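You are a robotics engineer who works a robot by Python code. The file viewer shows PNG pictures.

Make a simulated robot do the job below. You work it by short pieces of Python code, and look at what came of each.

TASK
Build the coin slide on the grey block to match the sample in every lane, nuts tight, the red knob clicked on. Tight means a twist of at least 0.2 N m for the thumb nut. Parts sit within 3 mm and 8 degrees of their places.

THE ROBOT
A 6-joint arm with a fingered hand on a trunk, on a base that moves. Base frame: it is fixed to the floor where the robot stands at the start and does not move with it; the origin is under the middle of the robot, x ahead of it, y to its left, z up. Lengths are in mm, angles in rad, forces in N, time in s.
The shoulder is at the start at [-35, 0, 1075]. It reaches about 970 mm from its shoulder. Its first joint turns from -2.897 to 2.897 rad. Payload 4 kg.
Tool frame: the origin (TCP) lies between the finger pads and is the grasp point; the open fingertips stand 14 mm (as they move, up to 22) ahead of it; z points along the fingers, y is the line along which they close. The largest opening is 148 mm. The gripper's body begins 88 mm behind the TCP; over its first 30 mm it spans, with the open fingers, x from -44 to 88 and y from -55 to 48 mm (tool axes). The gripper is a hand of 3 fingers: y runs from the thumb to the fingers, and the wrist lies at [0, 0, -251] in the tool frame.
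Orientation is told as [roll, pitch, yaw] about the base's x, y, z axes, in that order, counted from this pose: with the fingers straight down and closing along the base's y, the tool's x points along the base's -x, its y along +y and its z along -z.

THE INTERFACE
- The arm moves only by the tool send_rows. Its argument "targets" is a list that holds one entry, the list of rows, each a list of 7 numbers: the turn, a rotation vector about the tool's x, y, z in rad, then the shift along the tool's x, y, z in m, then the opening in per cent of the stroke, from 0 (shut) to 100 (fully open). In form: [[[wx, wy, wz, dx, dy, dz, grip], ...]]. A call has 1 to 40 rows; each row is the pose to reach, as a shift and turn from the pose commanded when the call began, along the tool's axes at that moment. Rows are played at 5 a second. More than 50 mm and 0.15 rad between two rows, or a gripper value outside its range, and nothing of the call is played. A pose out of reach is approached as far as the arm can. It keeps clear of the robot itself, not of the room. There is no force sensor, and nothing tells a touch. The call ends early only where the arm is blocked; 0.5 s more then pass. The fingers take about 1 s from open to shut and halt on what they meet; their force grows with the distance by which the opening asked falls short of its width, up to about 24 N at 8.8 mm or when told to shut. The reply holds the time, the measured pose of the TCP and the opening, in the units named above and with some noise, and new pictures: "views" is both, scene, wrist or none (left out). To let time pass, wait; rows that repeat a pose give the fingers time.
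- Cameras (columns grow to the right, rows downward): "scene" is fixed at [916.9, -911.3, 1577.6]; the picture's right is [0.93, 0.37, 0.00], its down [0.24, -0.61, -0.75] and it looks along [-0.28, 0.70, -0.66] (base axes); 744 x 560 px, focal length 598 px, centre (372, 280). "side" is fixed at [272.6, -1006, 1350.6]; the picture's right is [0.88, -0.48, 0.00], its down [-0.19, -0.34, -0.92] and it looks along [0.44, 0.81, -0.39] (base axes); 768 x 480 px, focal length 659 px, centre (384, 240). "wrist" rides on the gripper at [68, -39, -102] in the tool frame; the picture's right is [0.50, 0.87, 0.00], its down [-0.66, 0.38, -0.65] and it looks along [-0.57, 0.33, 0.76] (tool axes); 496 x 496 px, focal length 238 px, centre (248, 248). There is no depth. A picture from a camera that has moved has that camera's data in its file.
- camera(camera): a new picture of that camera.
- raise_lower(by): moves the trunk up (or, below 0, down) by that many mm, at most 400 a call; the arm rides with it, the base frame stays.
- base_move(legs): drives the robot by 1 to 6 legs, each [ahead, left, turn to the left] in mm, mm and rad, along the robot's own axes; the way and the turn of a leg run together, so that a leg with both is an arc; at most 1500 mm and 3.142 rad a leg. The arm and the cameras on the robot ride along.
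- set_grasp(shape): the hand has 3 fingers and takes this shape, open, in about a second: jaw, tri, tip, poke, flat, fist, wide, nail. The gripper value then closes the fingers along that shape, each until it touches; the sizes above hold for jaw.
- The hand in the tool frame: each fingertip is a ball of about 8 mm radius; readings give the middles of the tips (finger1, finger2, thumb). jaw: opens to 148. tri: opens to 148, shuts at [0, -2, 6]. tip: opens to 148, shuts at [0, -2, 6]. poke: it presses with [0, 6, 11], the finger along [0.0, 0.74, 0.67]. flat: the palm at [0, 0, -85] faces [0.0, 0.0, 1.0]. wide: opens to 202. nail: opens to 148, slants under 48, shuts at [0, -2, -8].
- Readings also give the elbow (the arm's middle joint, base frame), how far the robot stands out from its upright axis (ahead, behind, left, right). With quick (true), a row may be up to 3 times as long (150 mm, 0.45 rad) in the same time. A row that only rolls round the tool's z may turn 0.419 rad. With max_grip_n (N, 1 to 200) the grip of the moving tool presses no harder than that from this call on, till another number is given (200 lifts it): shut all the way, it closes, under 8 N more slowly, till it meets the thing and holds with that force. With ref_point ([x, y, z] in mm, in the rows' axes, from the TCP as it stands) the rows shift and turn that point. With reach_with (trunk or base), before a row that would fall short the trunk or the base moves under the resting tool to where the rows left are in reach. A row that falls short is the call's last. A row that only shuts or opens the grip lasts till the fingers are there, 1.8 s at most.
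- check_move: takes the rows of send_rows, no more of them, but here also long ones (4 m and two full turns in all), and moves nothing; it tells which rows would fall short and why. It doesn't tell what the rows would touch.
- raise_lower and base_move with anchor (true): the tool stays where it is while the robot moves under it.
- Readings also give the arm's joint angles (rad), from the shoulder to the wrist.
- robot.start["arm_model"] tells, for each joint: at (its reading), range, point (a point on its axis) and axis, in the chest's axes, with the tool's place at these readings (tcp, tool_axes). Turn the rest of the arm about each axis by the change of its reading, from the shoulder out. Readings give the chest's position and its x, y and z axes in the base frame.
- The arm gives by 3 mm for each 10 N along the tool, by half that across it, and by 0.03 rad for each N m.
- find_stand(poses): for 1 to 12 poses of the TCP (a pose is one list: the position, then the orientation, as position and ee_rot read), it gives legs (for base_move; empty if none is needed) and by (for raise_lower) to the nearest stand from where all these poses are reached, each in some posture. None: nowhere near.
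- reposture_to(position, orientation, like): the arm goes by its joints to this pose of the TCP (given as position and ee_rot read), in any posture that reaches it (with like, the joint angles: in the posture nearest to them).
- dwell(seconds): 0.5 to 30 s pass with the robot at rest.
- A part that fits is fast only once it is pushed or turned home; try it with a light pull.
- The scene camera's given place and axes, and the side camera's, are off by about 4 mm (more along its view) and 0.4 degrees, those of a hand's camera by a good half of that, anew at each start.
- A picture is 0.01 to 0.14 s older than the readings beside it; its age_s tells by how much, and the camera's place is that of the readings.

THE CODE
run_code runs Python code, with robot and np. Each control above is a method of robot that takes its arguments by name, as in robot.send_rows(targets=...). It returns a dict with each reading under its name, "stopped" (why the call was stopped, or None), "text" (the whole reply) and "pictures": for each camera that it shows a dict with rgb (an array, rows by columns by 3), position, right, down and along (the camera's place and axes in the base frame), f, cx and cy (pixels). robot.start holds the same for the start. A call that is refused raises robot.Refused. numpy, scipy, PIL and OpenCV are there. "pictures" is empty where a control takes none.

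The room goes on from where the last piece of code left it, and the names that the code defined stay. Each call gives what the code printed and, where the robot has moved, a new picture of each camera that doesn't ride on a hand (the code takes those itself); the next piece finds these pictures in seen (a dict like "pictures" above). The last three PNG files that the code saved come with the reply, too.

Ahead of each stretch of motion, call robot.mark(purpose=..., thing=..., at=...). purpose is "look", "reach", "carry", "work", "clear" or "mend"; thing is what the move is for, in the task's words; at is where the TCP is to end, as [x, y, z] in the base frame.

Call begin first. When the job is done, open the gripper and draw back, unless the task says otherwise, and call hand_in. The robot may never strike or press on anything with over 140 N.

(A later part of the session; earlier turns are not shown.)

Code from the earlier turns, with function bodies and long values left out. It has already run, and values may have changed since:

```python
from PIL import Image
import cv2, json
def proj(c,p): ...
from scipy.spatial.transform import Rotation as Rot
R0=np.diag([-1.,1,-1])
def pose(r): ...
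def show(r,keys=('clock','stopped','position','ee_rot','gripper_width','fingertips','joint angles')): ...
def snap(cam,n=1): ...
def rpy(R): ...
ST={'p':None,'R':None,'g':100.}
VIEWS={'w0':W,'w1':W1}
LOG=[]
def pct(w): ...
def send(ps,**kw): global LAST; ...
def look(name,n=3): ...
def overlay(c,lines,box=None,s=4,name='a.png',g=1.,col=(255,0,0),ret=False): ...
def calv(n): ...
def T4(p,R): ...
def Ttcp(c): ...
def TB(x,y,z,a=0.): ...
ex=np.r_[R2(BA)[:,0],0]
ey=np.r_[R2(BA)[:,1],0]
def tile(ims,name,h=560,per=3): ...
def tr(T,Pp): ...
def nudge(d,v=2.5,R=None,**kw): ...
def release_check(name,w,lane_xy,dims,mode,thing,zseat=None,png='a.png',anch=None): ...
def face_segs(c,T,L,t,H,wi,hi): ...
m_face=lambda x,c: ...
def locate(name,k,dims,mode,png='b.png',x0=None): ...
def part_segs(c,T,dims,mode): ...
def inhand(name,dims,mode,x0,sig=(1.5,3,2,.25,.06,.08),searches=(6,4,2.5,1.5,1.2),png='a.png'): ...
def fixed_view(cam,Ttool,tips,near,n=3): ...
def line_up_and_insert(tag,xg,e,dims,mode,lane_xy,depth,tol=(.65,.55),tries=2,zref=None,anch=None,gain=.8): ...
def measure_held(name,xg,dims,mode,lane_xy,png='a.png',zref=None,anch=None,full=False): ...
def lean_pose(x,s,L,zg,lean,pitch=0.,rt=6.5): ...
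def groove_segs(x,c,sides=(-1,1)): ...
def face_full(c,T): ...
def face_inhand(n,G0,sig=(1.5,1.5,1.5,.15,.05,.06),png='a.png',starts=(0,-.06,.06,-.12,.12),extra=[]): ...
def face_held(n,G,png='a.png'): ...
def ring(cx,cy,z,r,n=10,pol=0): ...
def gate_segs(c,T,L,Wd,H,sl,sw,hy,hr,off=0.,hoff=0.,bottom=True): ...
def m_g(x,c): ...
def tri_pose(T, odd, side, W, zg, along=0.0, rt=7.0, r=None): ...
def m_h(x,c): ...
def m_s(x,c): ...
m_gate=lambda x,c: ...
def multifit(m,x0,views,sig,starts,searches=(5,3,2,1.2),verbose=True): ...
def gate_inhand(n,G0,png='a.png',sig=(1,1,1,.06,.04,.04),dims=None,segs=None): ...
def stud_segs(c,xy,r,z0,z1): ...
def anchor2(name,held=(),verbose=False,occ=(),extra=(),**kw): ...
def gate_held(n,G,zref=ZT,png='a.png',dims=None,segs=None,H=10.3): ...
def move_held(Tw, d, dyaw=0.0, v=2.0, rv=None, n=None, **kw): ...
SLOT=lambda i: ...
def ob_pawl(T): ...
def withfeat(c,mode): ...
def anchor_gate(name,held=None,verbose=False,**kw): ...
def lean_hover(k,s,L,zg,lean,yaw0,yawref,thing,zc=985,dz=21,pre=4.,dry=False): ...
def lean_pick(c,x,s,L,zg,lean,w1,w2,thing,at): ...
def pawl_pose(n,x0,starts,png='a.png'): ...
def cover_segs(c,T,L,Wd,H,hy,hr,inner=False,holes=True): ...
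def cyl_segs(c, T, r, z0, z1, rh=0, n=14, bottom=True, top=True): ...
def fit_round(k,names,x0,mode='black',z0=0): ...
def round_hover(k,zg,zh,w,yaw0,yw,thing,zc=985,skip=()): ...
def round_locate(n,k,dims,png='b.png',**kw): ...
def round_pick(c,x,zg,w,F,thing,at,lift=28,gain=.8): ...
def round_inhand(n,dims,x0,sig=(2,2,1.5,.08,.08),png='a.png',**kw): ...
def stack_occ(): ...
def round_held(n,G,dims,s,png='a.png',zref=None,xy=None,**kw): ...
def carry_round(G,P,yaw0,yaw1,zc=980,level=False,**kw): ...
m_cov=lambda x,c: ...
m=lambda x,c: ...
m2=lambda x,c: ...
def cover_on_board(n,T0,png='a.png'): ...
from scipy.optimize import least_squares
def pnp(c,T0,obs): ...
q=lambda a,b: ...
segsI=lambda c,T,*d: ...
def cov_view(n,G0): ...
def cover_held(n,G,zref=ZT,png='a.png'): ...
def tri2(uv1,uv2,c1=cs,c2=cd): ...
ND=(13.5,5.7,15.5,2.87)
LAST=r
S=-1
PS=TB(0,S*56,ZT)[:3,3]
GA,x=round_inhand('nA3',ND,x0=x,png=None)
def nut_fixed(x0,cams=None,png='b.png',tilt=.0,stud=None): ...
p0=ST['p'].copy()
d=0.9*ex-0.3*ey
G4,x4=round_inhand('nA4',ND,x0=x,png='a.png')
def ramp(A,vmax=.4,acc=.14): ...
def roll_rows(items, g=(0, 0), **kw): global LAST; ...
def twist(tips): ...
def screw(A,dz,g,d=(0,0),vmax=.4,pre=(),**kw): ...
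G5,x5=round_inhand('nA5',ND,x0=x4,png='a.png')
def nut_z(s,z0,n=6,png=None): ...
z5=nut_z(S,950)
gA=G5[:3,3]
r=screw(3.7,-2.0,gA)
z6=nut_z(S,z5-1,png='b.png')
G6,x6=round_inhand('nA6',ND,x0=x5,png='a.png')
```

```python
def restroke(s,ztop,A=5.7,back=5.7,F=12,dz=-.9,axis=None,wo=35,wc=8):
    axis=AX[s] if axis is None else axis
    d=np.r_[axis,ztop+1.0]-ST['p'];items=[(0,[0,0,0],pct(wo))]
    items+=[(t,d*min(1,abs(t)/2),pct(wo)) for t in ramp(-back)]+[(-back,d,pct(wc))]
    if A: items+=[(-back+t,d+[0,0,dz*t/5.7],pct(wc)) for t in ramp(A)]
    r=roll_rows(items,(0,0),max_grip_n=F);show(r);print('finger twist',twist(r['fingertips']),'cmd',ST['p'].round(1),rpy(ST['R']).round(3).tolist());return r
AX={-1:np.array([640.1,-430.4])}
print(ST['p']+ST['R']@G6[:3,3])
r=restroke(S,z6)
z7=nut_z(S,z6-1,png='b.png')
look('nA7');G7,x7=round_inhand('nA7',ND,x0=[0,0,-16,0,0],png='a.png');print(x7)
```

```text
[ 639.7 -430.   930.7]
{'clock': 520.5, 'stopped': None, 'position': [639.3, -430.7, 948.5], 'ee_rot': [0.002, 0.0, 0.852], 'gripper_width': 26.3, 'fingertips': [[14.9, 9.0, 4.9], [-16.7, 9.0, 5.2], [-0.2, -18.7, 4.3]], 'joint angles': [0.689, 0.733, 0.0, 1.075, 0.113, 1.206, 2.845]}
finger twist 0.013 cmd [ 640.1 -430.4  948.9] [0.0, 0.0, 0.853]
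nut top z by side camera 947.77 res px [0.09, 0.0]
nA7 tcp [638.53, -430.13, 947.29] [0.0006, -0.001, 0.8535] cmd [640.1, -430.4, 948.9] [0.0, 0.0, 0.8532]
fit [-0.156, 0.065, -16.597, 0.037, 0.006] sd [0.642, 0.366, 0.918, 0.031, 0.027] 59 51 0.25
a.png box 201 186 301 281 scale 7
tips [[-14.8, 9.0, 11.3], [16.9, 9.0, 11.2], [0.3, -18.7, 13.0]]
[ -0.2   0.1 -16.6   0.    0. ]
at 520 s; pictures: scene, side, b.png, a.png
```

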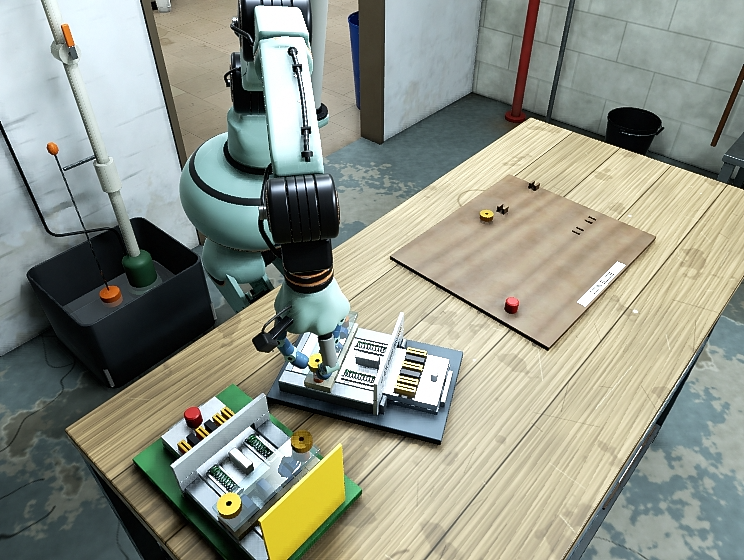

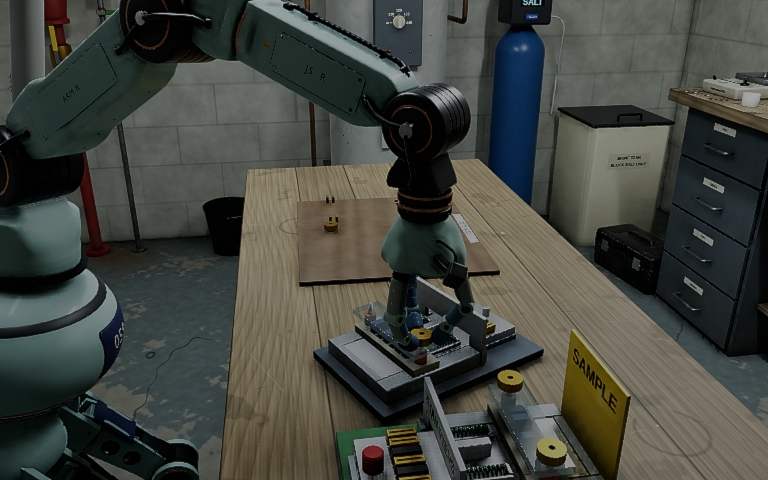

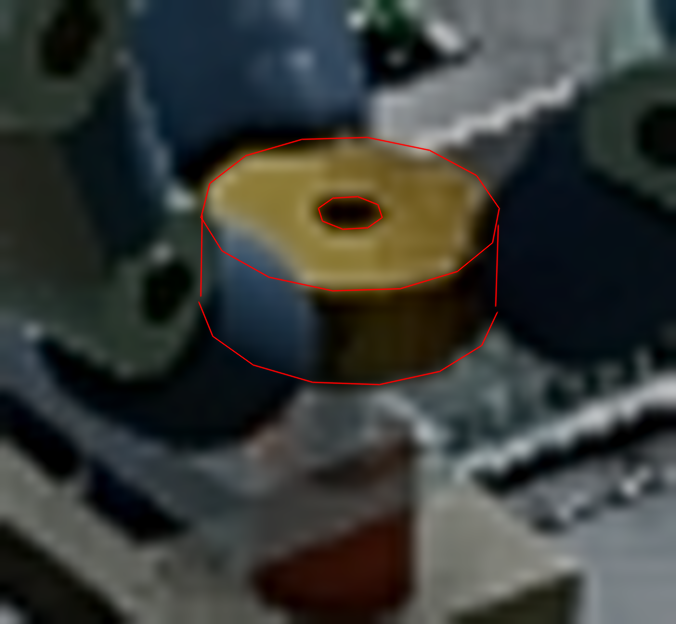

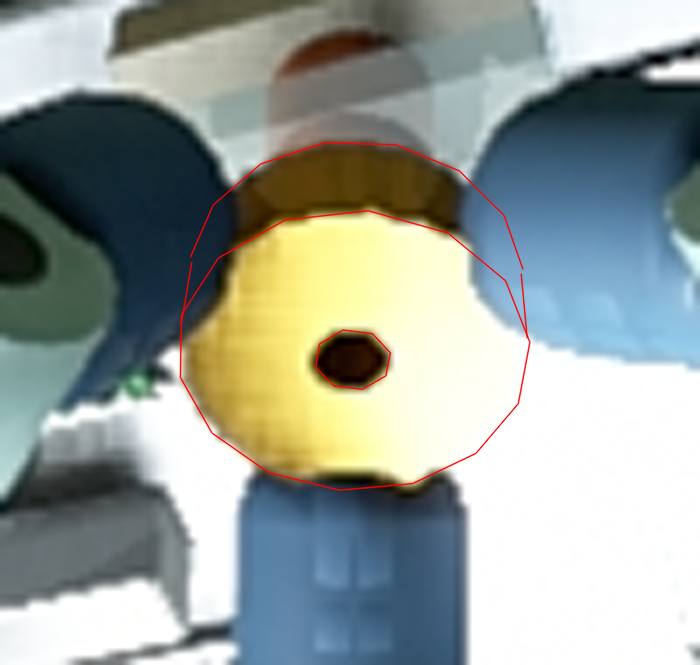

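```python
r=restroke(S,z7-1.3,F=14)
z8=nut_z(S,z7-1,png='b.png')
look('nA8');G8,x8=round_inhand('nA8',ND,x0=[0,0,-15.5,0,0],png='a.png');print(x8)
```

```text
{'clock': 530.0, 'stopped': None, 'position': [639.3, -430.9, 946.9], 'ee_rot': [-0.004, -0.001, 0.853], 'gripper_width': 26.0, 'fingertips': [[14.9, 9.0, 4.9], [-16.6, 8.5, 3.7], [-0.3, -19.5, 5.2]], 'joint angles': [0.689, 0.73, 0.0, 1.089, 0.117, 1.192, 2.84]}
finger twist 0.018 cmd [ 640.1 -430.4  946.6] [0.0, 0.0, 0.853]
nut top z by side camera 946.87 res px [0.01, 0.0]
nA8 tcp [637.57, -429.38, 946.84] [-0.0031, -0.0009, 0.8541] cmd [640.1, -430.4, 946.57] [0.0, 0.0, 0.8532]
fit [-0.154, -0.193, -16.073, 0.033, -0.002] sd [0.639, 0.36, 0.899, 0.03, 0.026] 62 52 0.22
a.png box 201 187 301 282 scale 7
tips [[-14.7, 9.2, 10.9], [16.8, 8.7, 12.1], [0.5, -19.3, 11.5]]
[ -0.2  -0.2 -16.1   0.   -0. ]
at 530 s; pictures: scene, side, b.png, a.png
```

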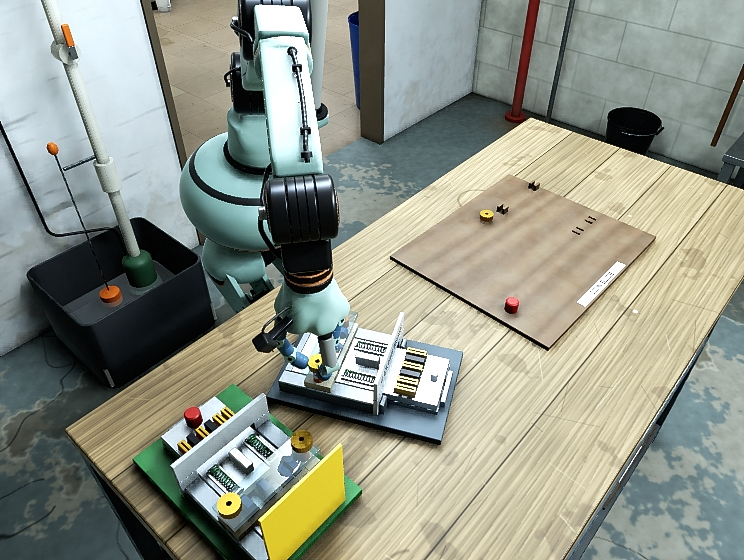

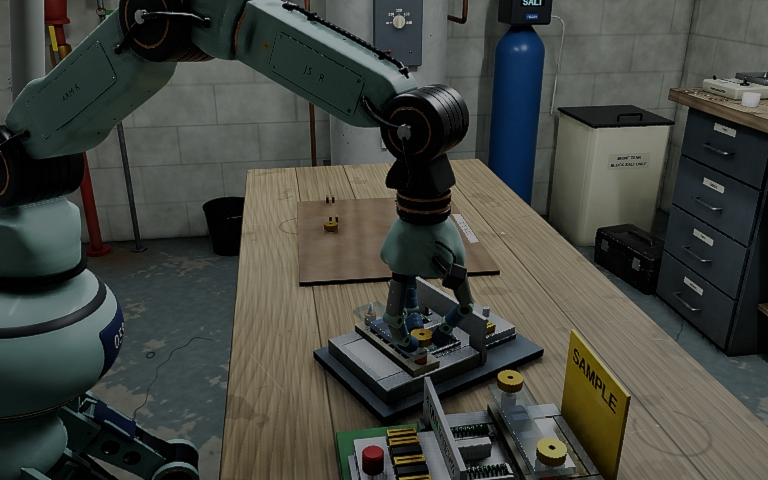

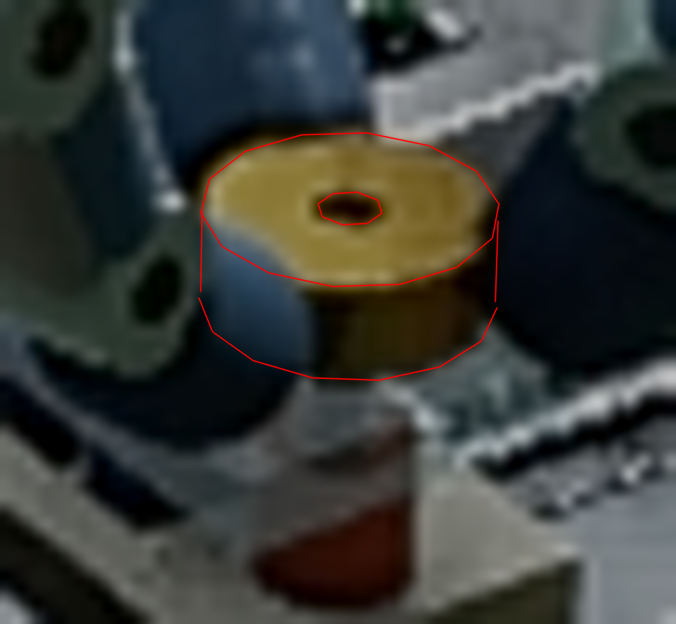

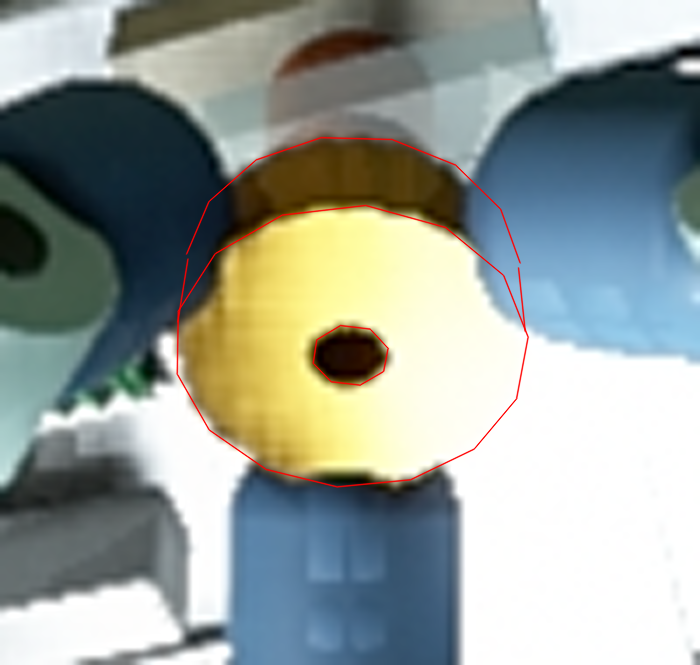

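```python
r=restroke(S,z8-1.5,A=3.2,F=14)
z9=nut_z(S,z8-.5,png='b.png')
look('nA9');G9_,x9=round_inhand('nA9',ND,x0=[0,0,-15.5,0,0],png='a.png');print(x9)
```

```text
{'clock': 537.8, 'stopped': None, 'position': [639.6, -430.3, 946.0], 'ee_rot': [0.001, -0.001, -2.939], 'gripper_width': 25.8, 'fingertips': [[14.9, 9.0, 4.9], [-16.5, 9.0, 4.6], [0.1, -19.0, 4.7]], 'joint angles': [0.689, 0.733, 0.0, 1.082, 0.113, 1.196, 0.351]}
finger twist 0.016 cmd [ 640.1 -430.4  945.9] [0.0, 0.0, -2.93]
nut top z by side camera 946.07 res px [1.96, 0.05]
nA9 tcp [637.9, -431.07, 945.32] [0.0012, -0.001, -2.9391] cmd [640.1, -430.4, 945.86] [0.0, 0.0, -2.93]
fit [0.011, 0.666, -16.274, -0.01, 0.009] sd [0.591, 0.368, 0.829, 0.029, 0.033] 67 50 0.27
a.png box 202 187 302 282 scale 7
tips [[-14.9, 8.3, 11.3], [16.5, 8.3, 11.9], [-0.1, -19.7, 11.4]]
[  0.    0.7 -16.3  -0.    0. ]
at 538 s; pictures: scene, side, b.png, a.png
```

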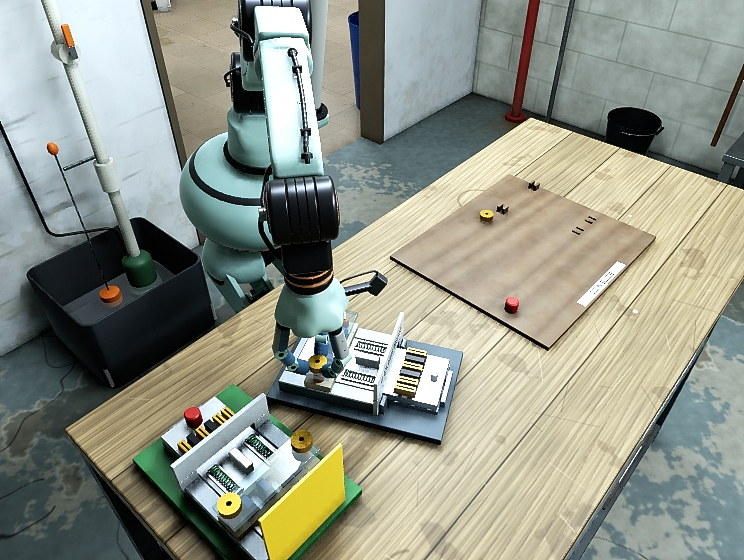

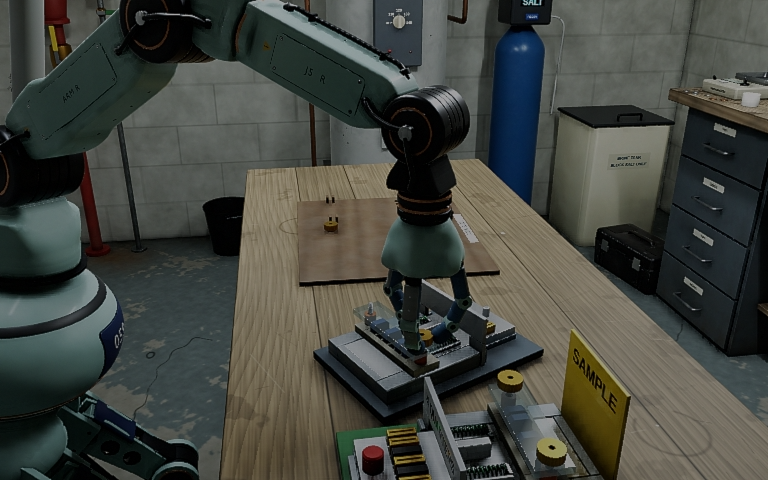

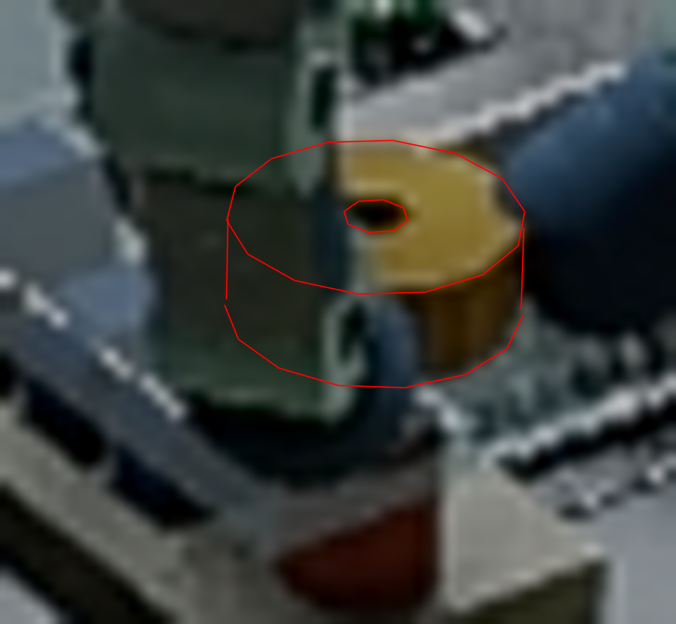

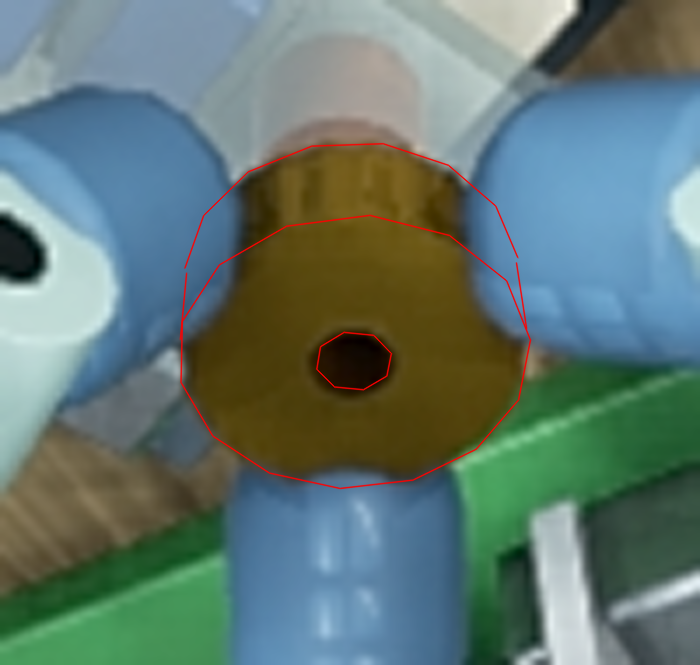

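```python
r=screw(2.5,-.4,(0,0))
z10=nut_z(S,946,png='b.png')
look('nA10');G10_,x10=round_inhand('nA10',ND,x0=[0,0,-15.5,0,0],png='a.png');print(x10)
```

```text
{'clock': 540.0, 'stopped': None, 'position': [639.7, -430.0, 945.8], 'ee_rot': [0.0, -0.003, 0.852], 'gripper_width': 25.9, 'fingertips': [[14.9, 9.0, 4.9], [-16.5, 9.0, 4.6], [0.1, -19.0, 4.7]], 'joint angles': [0.689, 0.735, 0.0, 1.08, 0.117, 1.197, 2.841]}
finger twist 0.016 cmd [ 640.1 -430.4  945.5] [0.0, 0.0, 0.853]
nut top z by side camera 946.01 res px [0.11, 0.0]
nA10 tcp [638.63, -430.71, 944.92] [0.0008, -0.0027, 0.8522] cmd [640.1, -430.4, 945.46] [0.0, 0.0, 0.8532]
fit [-0.427, 0.351, -15.624, 0.04, 0.006] sd [0.633, 0.354, 0.891, 0.03, 0.025] 62 54 0.21
a.png box 202 187 302 282 scale 7
tips [[-14.5, 8.6, 10.3], [16.9, 8.7, 10.8], [0.3, -19.3, 11.7]]
[ -0.4   0.4 -15.6   0.    0. ]
at 540 s; pictures: scene, side, b.png, a.png
```

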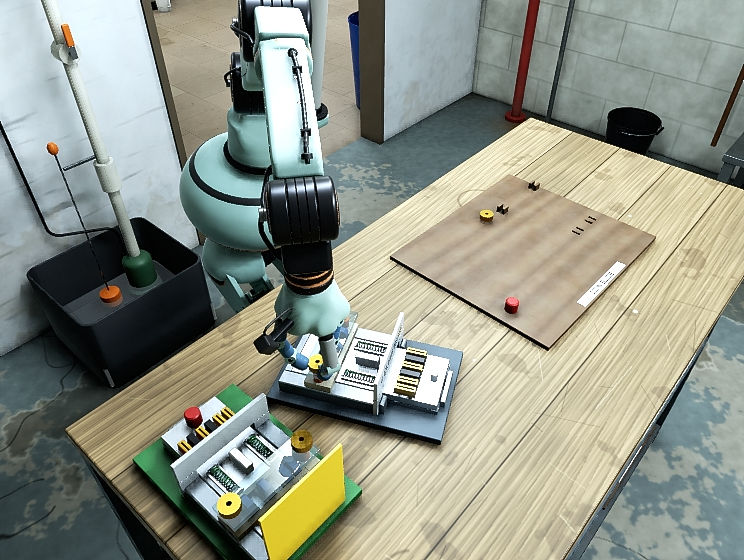

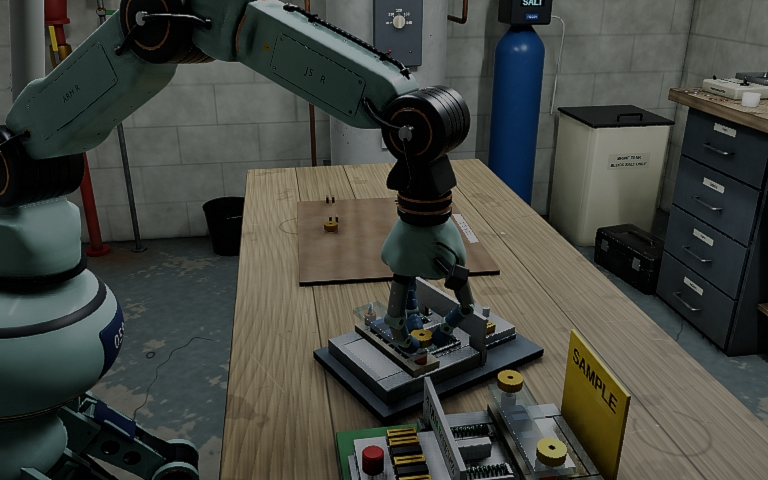

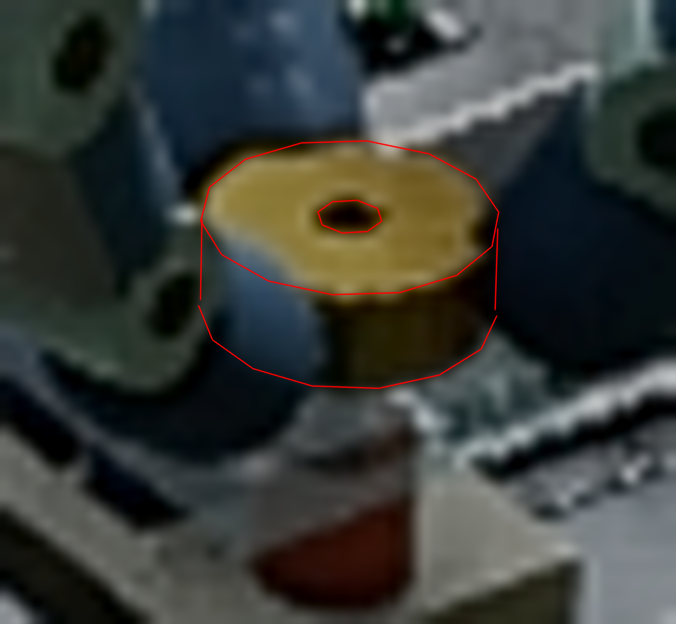

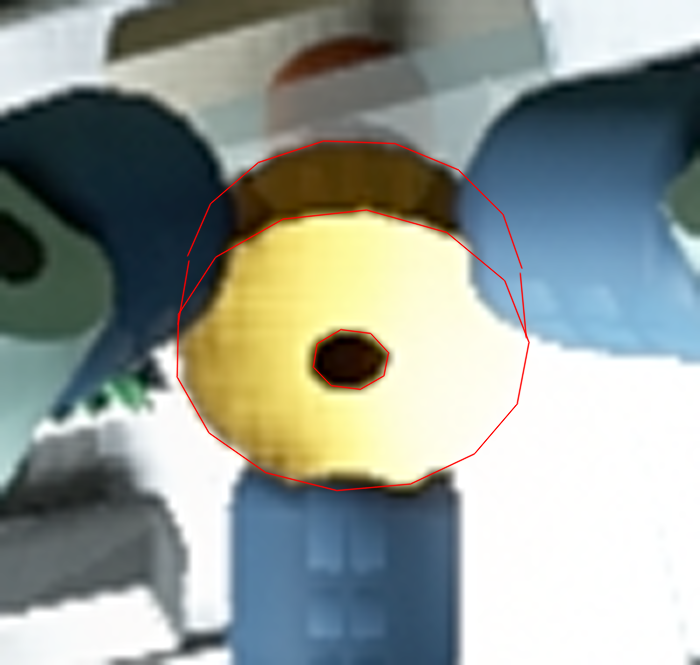

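```python
r=restroke(S,z10-1.5,A=2.1,F=14)
z11=nut_z(S,945.7,png='b.png')
look('nA11');G11_,x11=round_inhand('nA11',ND,x0=[0,0,-15.5,0,0],png='a.png');print(x11)
```

```text
{'clock': 547.6, 'stopped': None, 'position': [640.1, -429.9, 945.7], 'ee_rot': [-0.001, -0.002, -1.831], 'gripper_width': 24.4, 'fingertips': [[14.9, 9.0, 4.9], [-15.8, 9.8, 5.2], [0.1, -19.0, 4.7]], 'joint angles': [0.688, 0.735, 0.0, 1.08, 0.113, 1.197, -0.754]}
finger twist -0.003 cmd [ 640.1 -430.4  945.2] [0.0, 0.0, -1.83]
nut top z by side camera 945.57 res px [0.25, 0.01]
nA11 tcp [639.18, -429.9, 946.04] [0.0002, -0.0019, -1.8293] cmd [640.1, -430.4, 945.18] [0.0, 0.0, -1.83]
fit [0.405, -0.104, -15.942, -0.028, -0.0] sd [0.588, 0.41, 0.846, 0.031, 0.025] 65 53 0.25
a.png box 200 188 300 283 scale 7
tips [[-15.3, 9.1, 11.3], [15.4, 9.9, 11.0], [-0.5, -18.9, 10.7]]
[  0.4  -0.1 -15.9  -0.   -0. ]
at 554 s; pictures: scene, side, b.png, a.png
```

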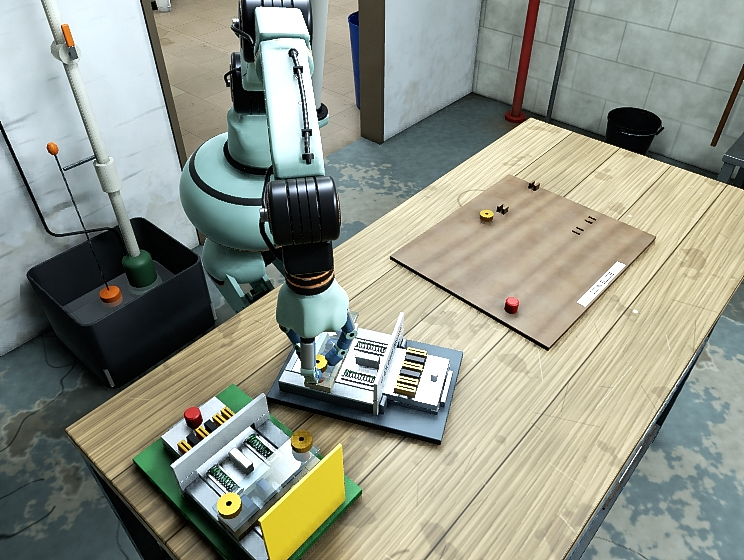

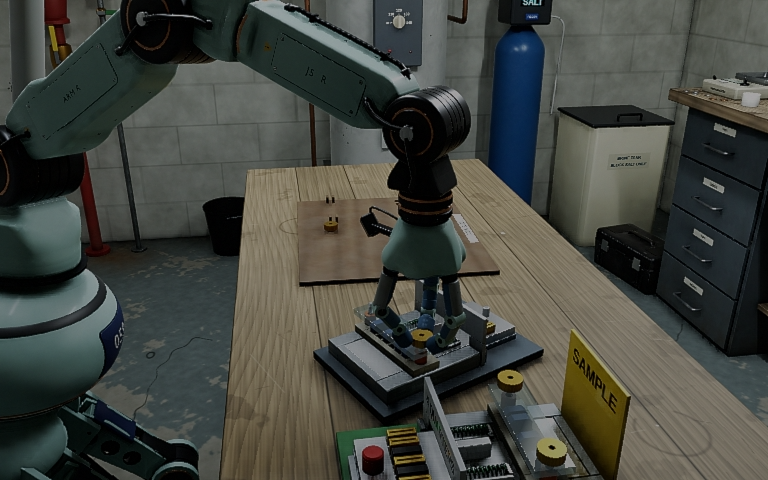

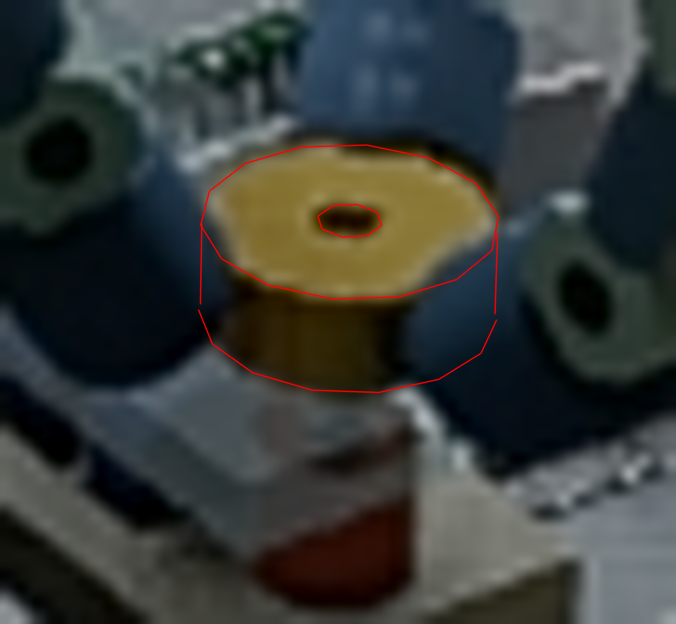

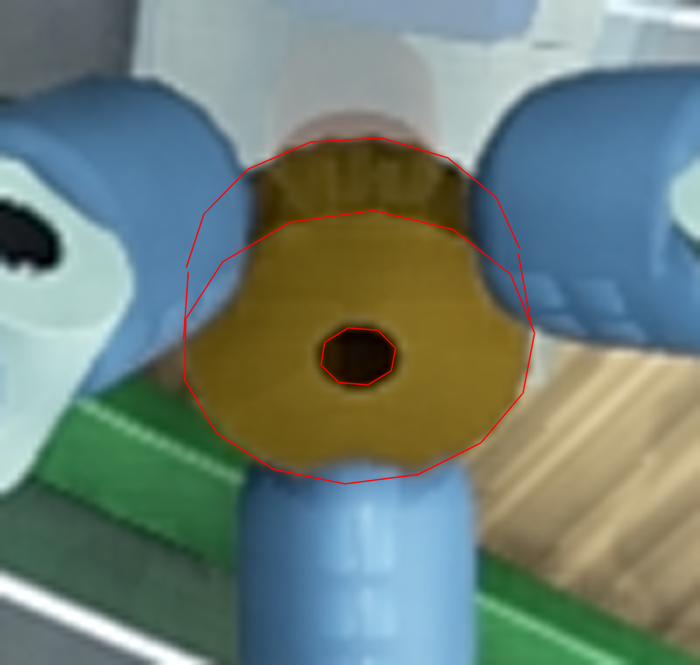

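```python
r=screw(2.05,-.3,(0,0))
z12=nut_z(S,945.4,n=3,png='b.png')
look('nA12',1);G12_,x12=round_inhand('nA12',ND,x0=[0,0,-15.5,0,0],png='a.png');print(x12)
```

```text
{'clock': 560.8, 'stopped': None, 'position': [639.1, -430.6, 945.5], 'ee_rot': [-0.005, -0.003, 2.408], 'gripper_width': 24.8, 'fingertips': [[17.5, 6.9, 5.6], [-16.2, 8.7, 4.1], [0.2, -18.3, 5.3]], 'joint angles': [0.689, 0.738, 0.0, 1.077, 0.119, 1.201, 1.285]}
finger twist -0.036 cmd [ 640.1 -430.4  944.9] [0.0, 0.0, 2.403]
nut top z by side camera 945.3 res px [0.23, 0.01]
nA12 tcp [638.8, -429.81, 945.36] [-0.0038, -0.0017, 2.4103] cmd [640.1, -430.4, 944.88] [0.0, 0.0, 2.4032]
fit [-0.018, 0.58, -16.271, -0.001, 0.017] sd [0.583, 0.405, 0.843, 0.03, 0.026] 64 49 0.22
a.png box 202 187 302 282 scale 7
tips [[-17.5, 6.3, 10.4], [16.2, 8.1, 12.5], [-0.2, -18.9, 10.9]]
[ -0.    0.6 -16.3  -0.    0. ]
at 561 s; pictures: scene, side, b.png, a.png
```

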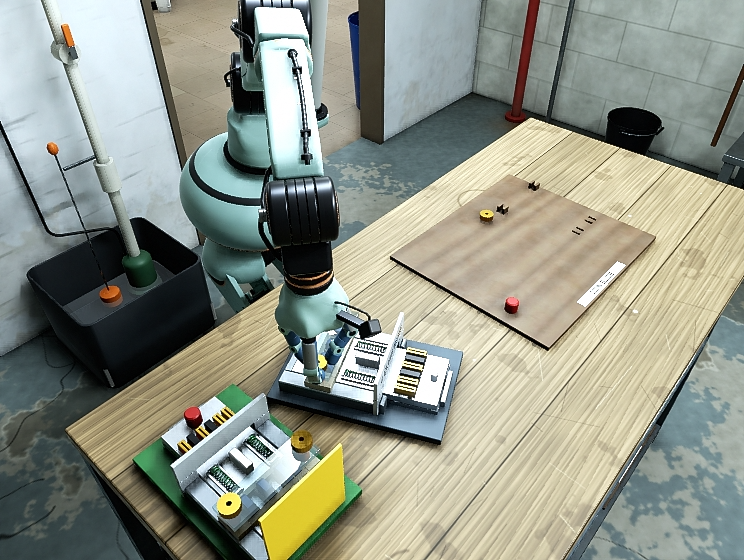

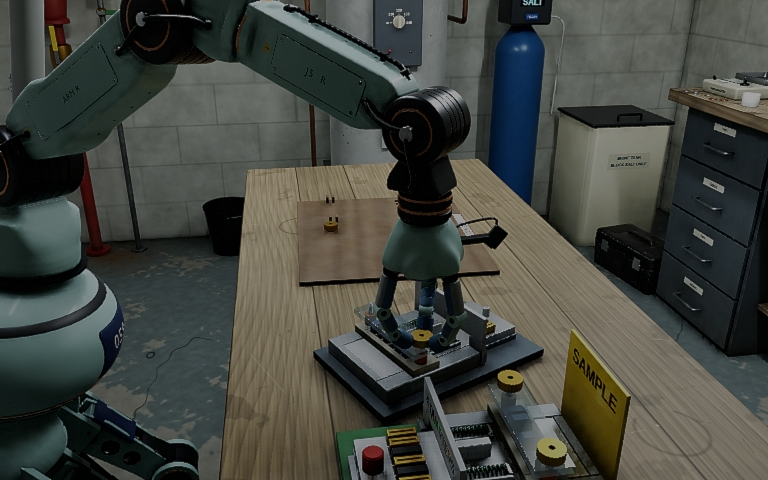

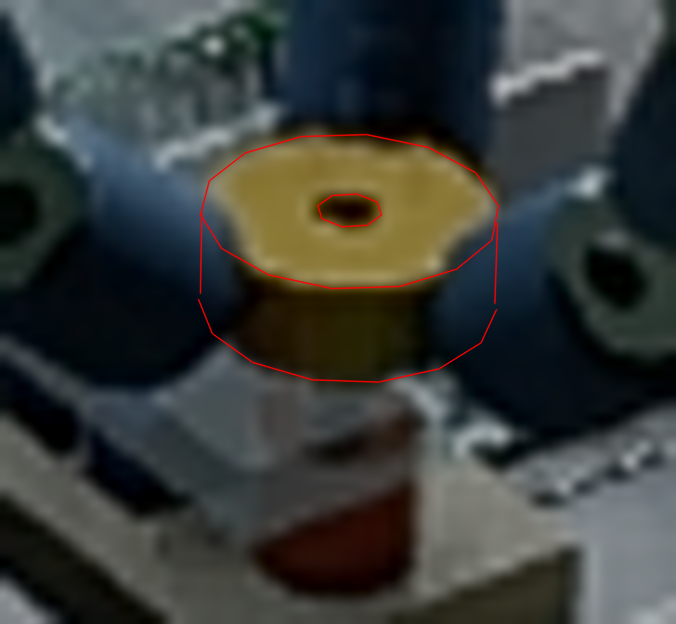

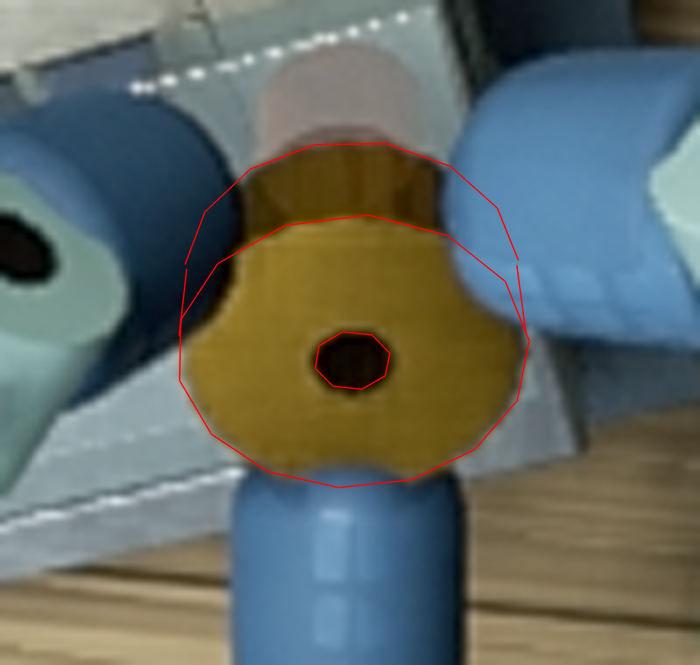

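```python
r=screw(.7,-.1,(0,0),vmax=.15,max_grip_n=18)
z13=nut_z(S,945.2,n=3,png='b.png')
look('nA13',1);G13_,x13=round_inhand('nA13',ND,x0=[0,0,-15.5,0,0],png='a.png');print(x13)
```

```text
{'clock': 562.5, 'stopped': None, 'position': [639.3, -430.5, 945.4], 'ee_rot': [-0.001, 0.001, 1.712], 'gripper_width': 24.9, 'fingertips': [[17.5, 6.9, 5.6], [-14.5, 11.2, 4.1], [0.2, -18.3, 5.3]], 'joint angles': [0.688, 0.737, 0.0, 1.079, 0.115, 1.197, 1.986]}
finger twist -0.091 cmd [ 640.1 -430.4  944.8] [0.0, 0.0, 1.703]
nut top z by side camera 944.82 res px [-1.99, -0.05]
nA13 tcp [639.53, -430.87, 944.09] [0.0014, -0.0006, 1.7101] cmd [640.1, -430.4, 944.78] [0.0, 0.0, 1.7032]
fit [-0.092, 0.552, -15.92, -0.008, -0.013] sd [0.586, 0.377, 0.822, 0.033, 0.026] 68 52 0.24
a.png box 202 188 302 283 scale 7
tips [[-17.4, 6.3, 10.6], [14.6, 10.6, 11.7], [-0.1, -18.9, 10.5]]
[ -0.1   0.6 -15.9  -0.   -0. ]
at 562 s; pictures: scene, side, b.png, a.png
```

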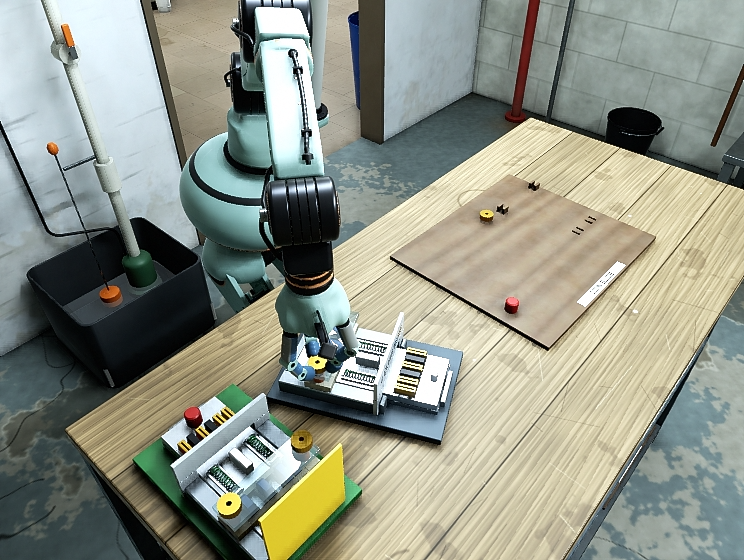

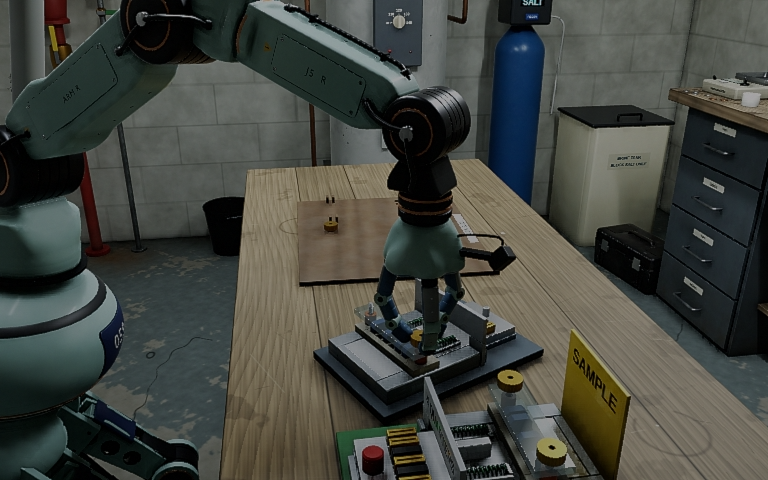

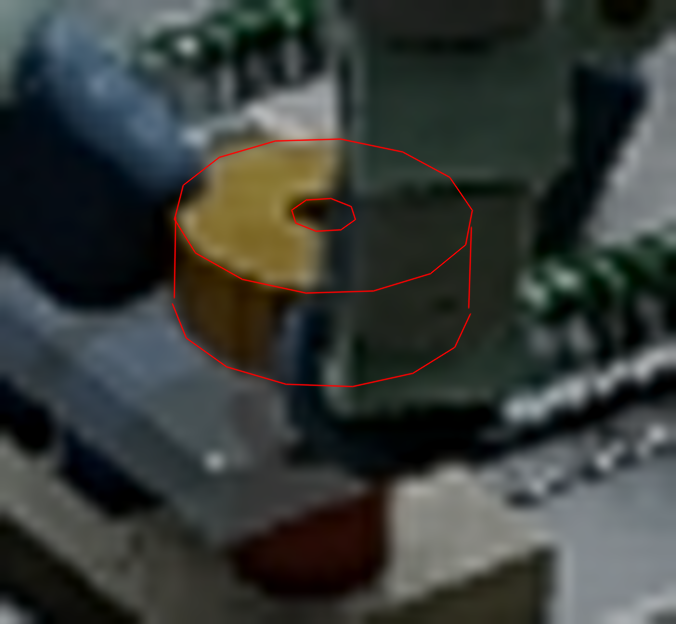

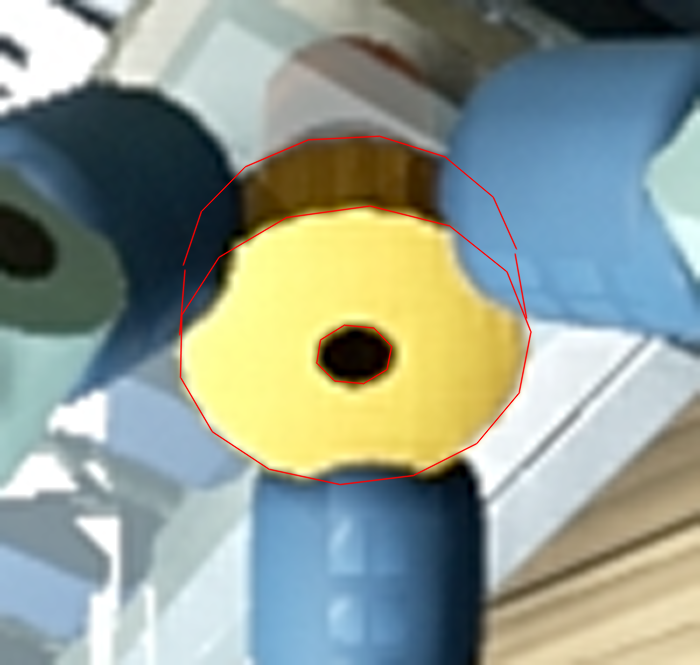

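```python
from scipy.ndimage import map_coordinates
def band(n,x):
    c=calv(n);T=Ttcp(VIEWS[n])@T4([0,0,0],R0)@T4(x[:3],np.eye(3));o=np.linalg.inv(T)[:3]@np.r_[c['position'],1];a0=np.arctan2(o[1],o[0])
    A=a0+np.linspace(-.6,.6,241);Z=np.linspace(14.5,7,30);P=np.array([[[13.4*np.cos(a),13.4*np.sin(a),z] for a in A] for z in Z])
    uv=proj(c,tr(T,P.reshape(-1,3)))-.5;f=(c['rgbf'] if 'rgbf' in c else c['rgb']).astype(float)[...,:2].mean(-1)
    return map_coordinates(f,[uv[:,1],uv[:,0]],order=3).reshape(30,241)
look('k0',4);B_=[band('k0',x13)];lags=[]
for i in range(3):
    r=roll_rows([(.06,[0,0,0],ST['g'])]*2,(0,0),max_grip_n=24);look('k%d'%(i+1),4);B_.append(band('k%d'%(i+1),x13))
    print(r['fingertips'],twist(r['fingertips']),r['joint angles'][-1],'lag',round(r['ee_rot'][2]-rpy(ST['R'])[2],4),r['gripper_width'])
im=np.vstack([np.vstack([b/np.percentile(b,98)*255,np.zeros((2,241))]) for b in B_]).clip(0,255).astype(np.uint8)
Image.fromarray(cv2.resize(im,None,fx=5,fy=5,interpolation=cv2.INTER_CUBIC)).save('a.png')
```

```text
k0 tcp [639.53, -430.87, 944.09] [0.0014, -0.0006, 1.7101] cmd [640.1, -430.4, 944.78] [0.0, 0.0, 1.7032]
k1 tcp [639.24, -429.75, 943.68] [-0.0006, 0.0015, 1.6565] cmd [640.1, -430.4, 944.78] [0.0, 0.0, 1.6432]
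[[17.5, 6.9, 5.6], [-15.5, 10.1, 4.2], [0.2, -18.3, 5.3]] -0.064 2.039 lag 0.0118 24.8
k2 tcp [643.89, -434.21, 944.35] [-0.0052, 0.0066, 1.5945] cmd [640.1, -430.4, 944.78] [0.0, 0.0, 1.5832]
[[12.4, 9.5, 3.3], [-9.9, -12.2, -4.2], [0.5, -12.8, 3.5]] 0.473 2.103 lag 0.0098 22.3
k3 tcp [644.39, -434.52, 945.99] [-0.0055, 0.0014, 1.5215] cmd [640.1, -430.4, 944.78] [0.0, 0.0, 1.5232]
[[15.5, 4.9, 3.8], [-10.3, -10.7, -4.1], [0.5, -12.8, 3.5]] 0.276 2.176 lag -0.0022 22.7
at 565 s; pictures: scene, side, a.png
```

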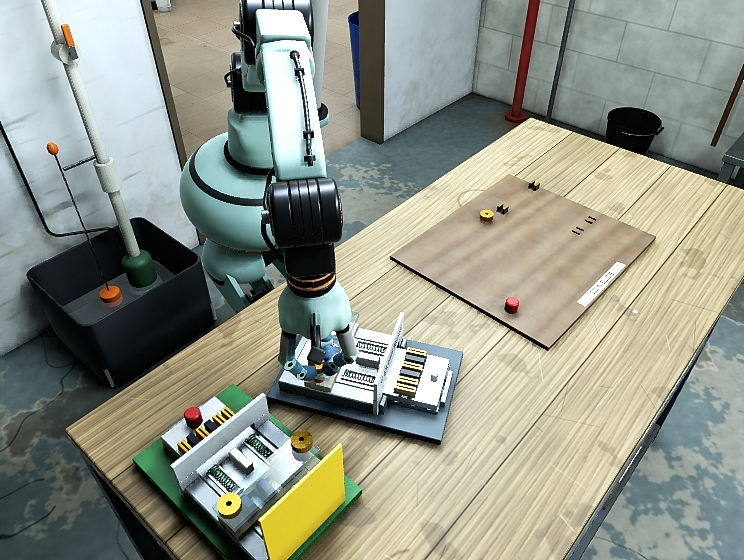

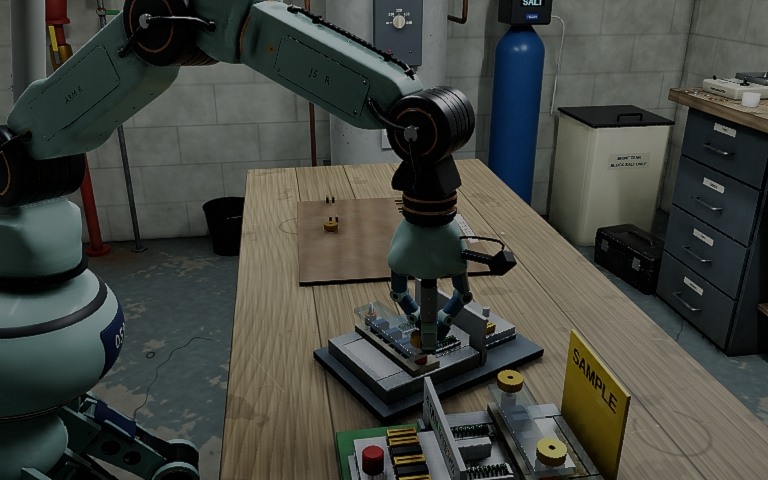

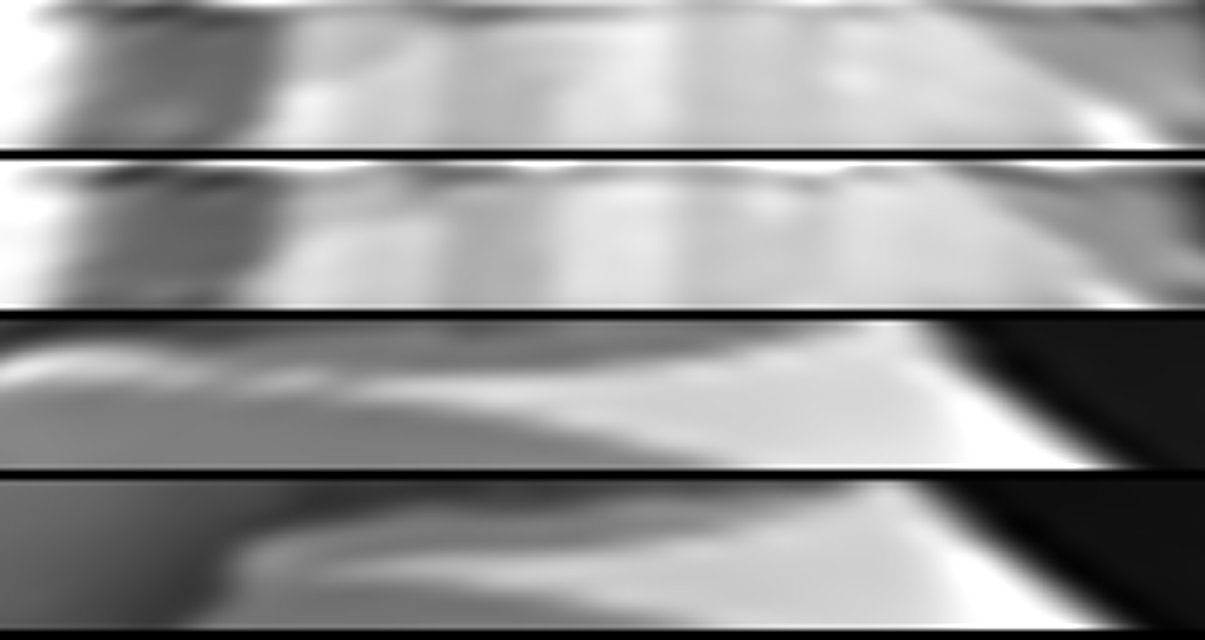

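```python
ims=[overlay(calv(n),[],box=(150,130,350,330),s=3.3,ret=True) for n in ('k1','k3')]
for k in ('side','scene'):
    k=calv(snap(k,4));u,v=proj(k,PS+[0,0,8]);ims.append(overlay(k,[],box=(u-40,v-45,u+40,v+35),s=8,ret=True,g=.8))
tile(ims,'a.png',h=660,per=2)
```

```text
at 565 s; pictures: a.png
```

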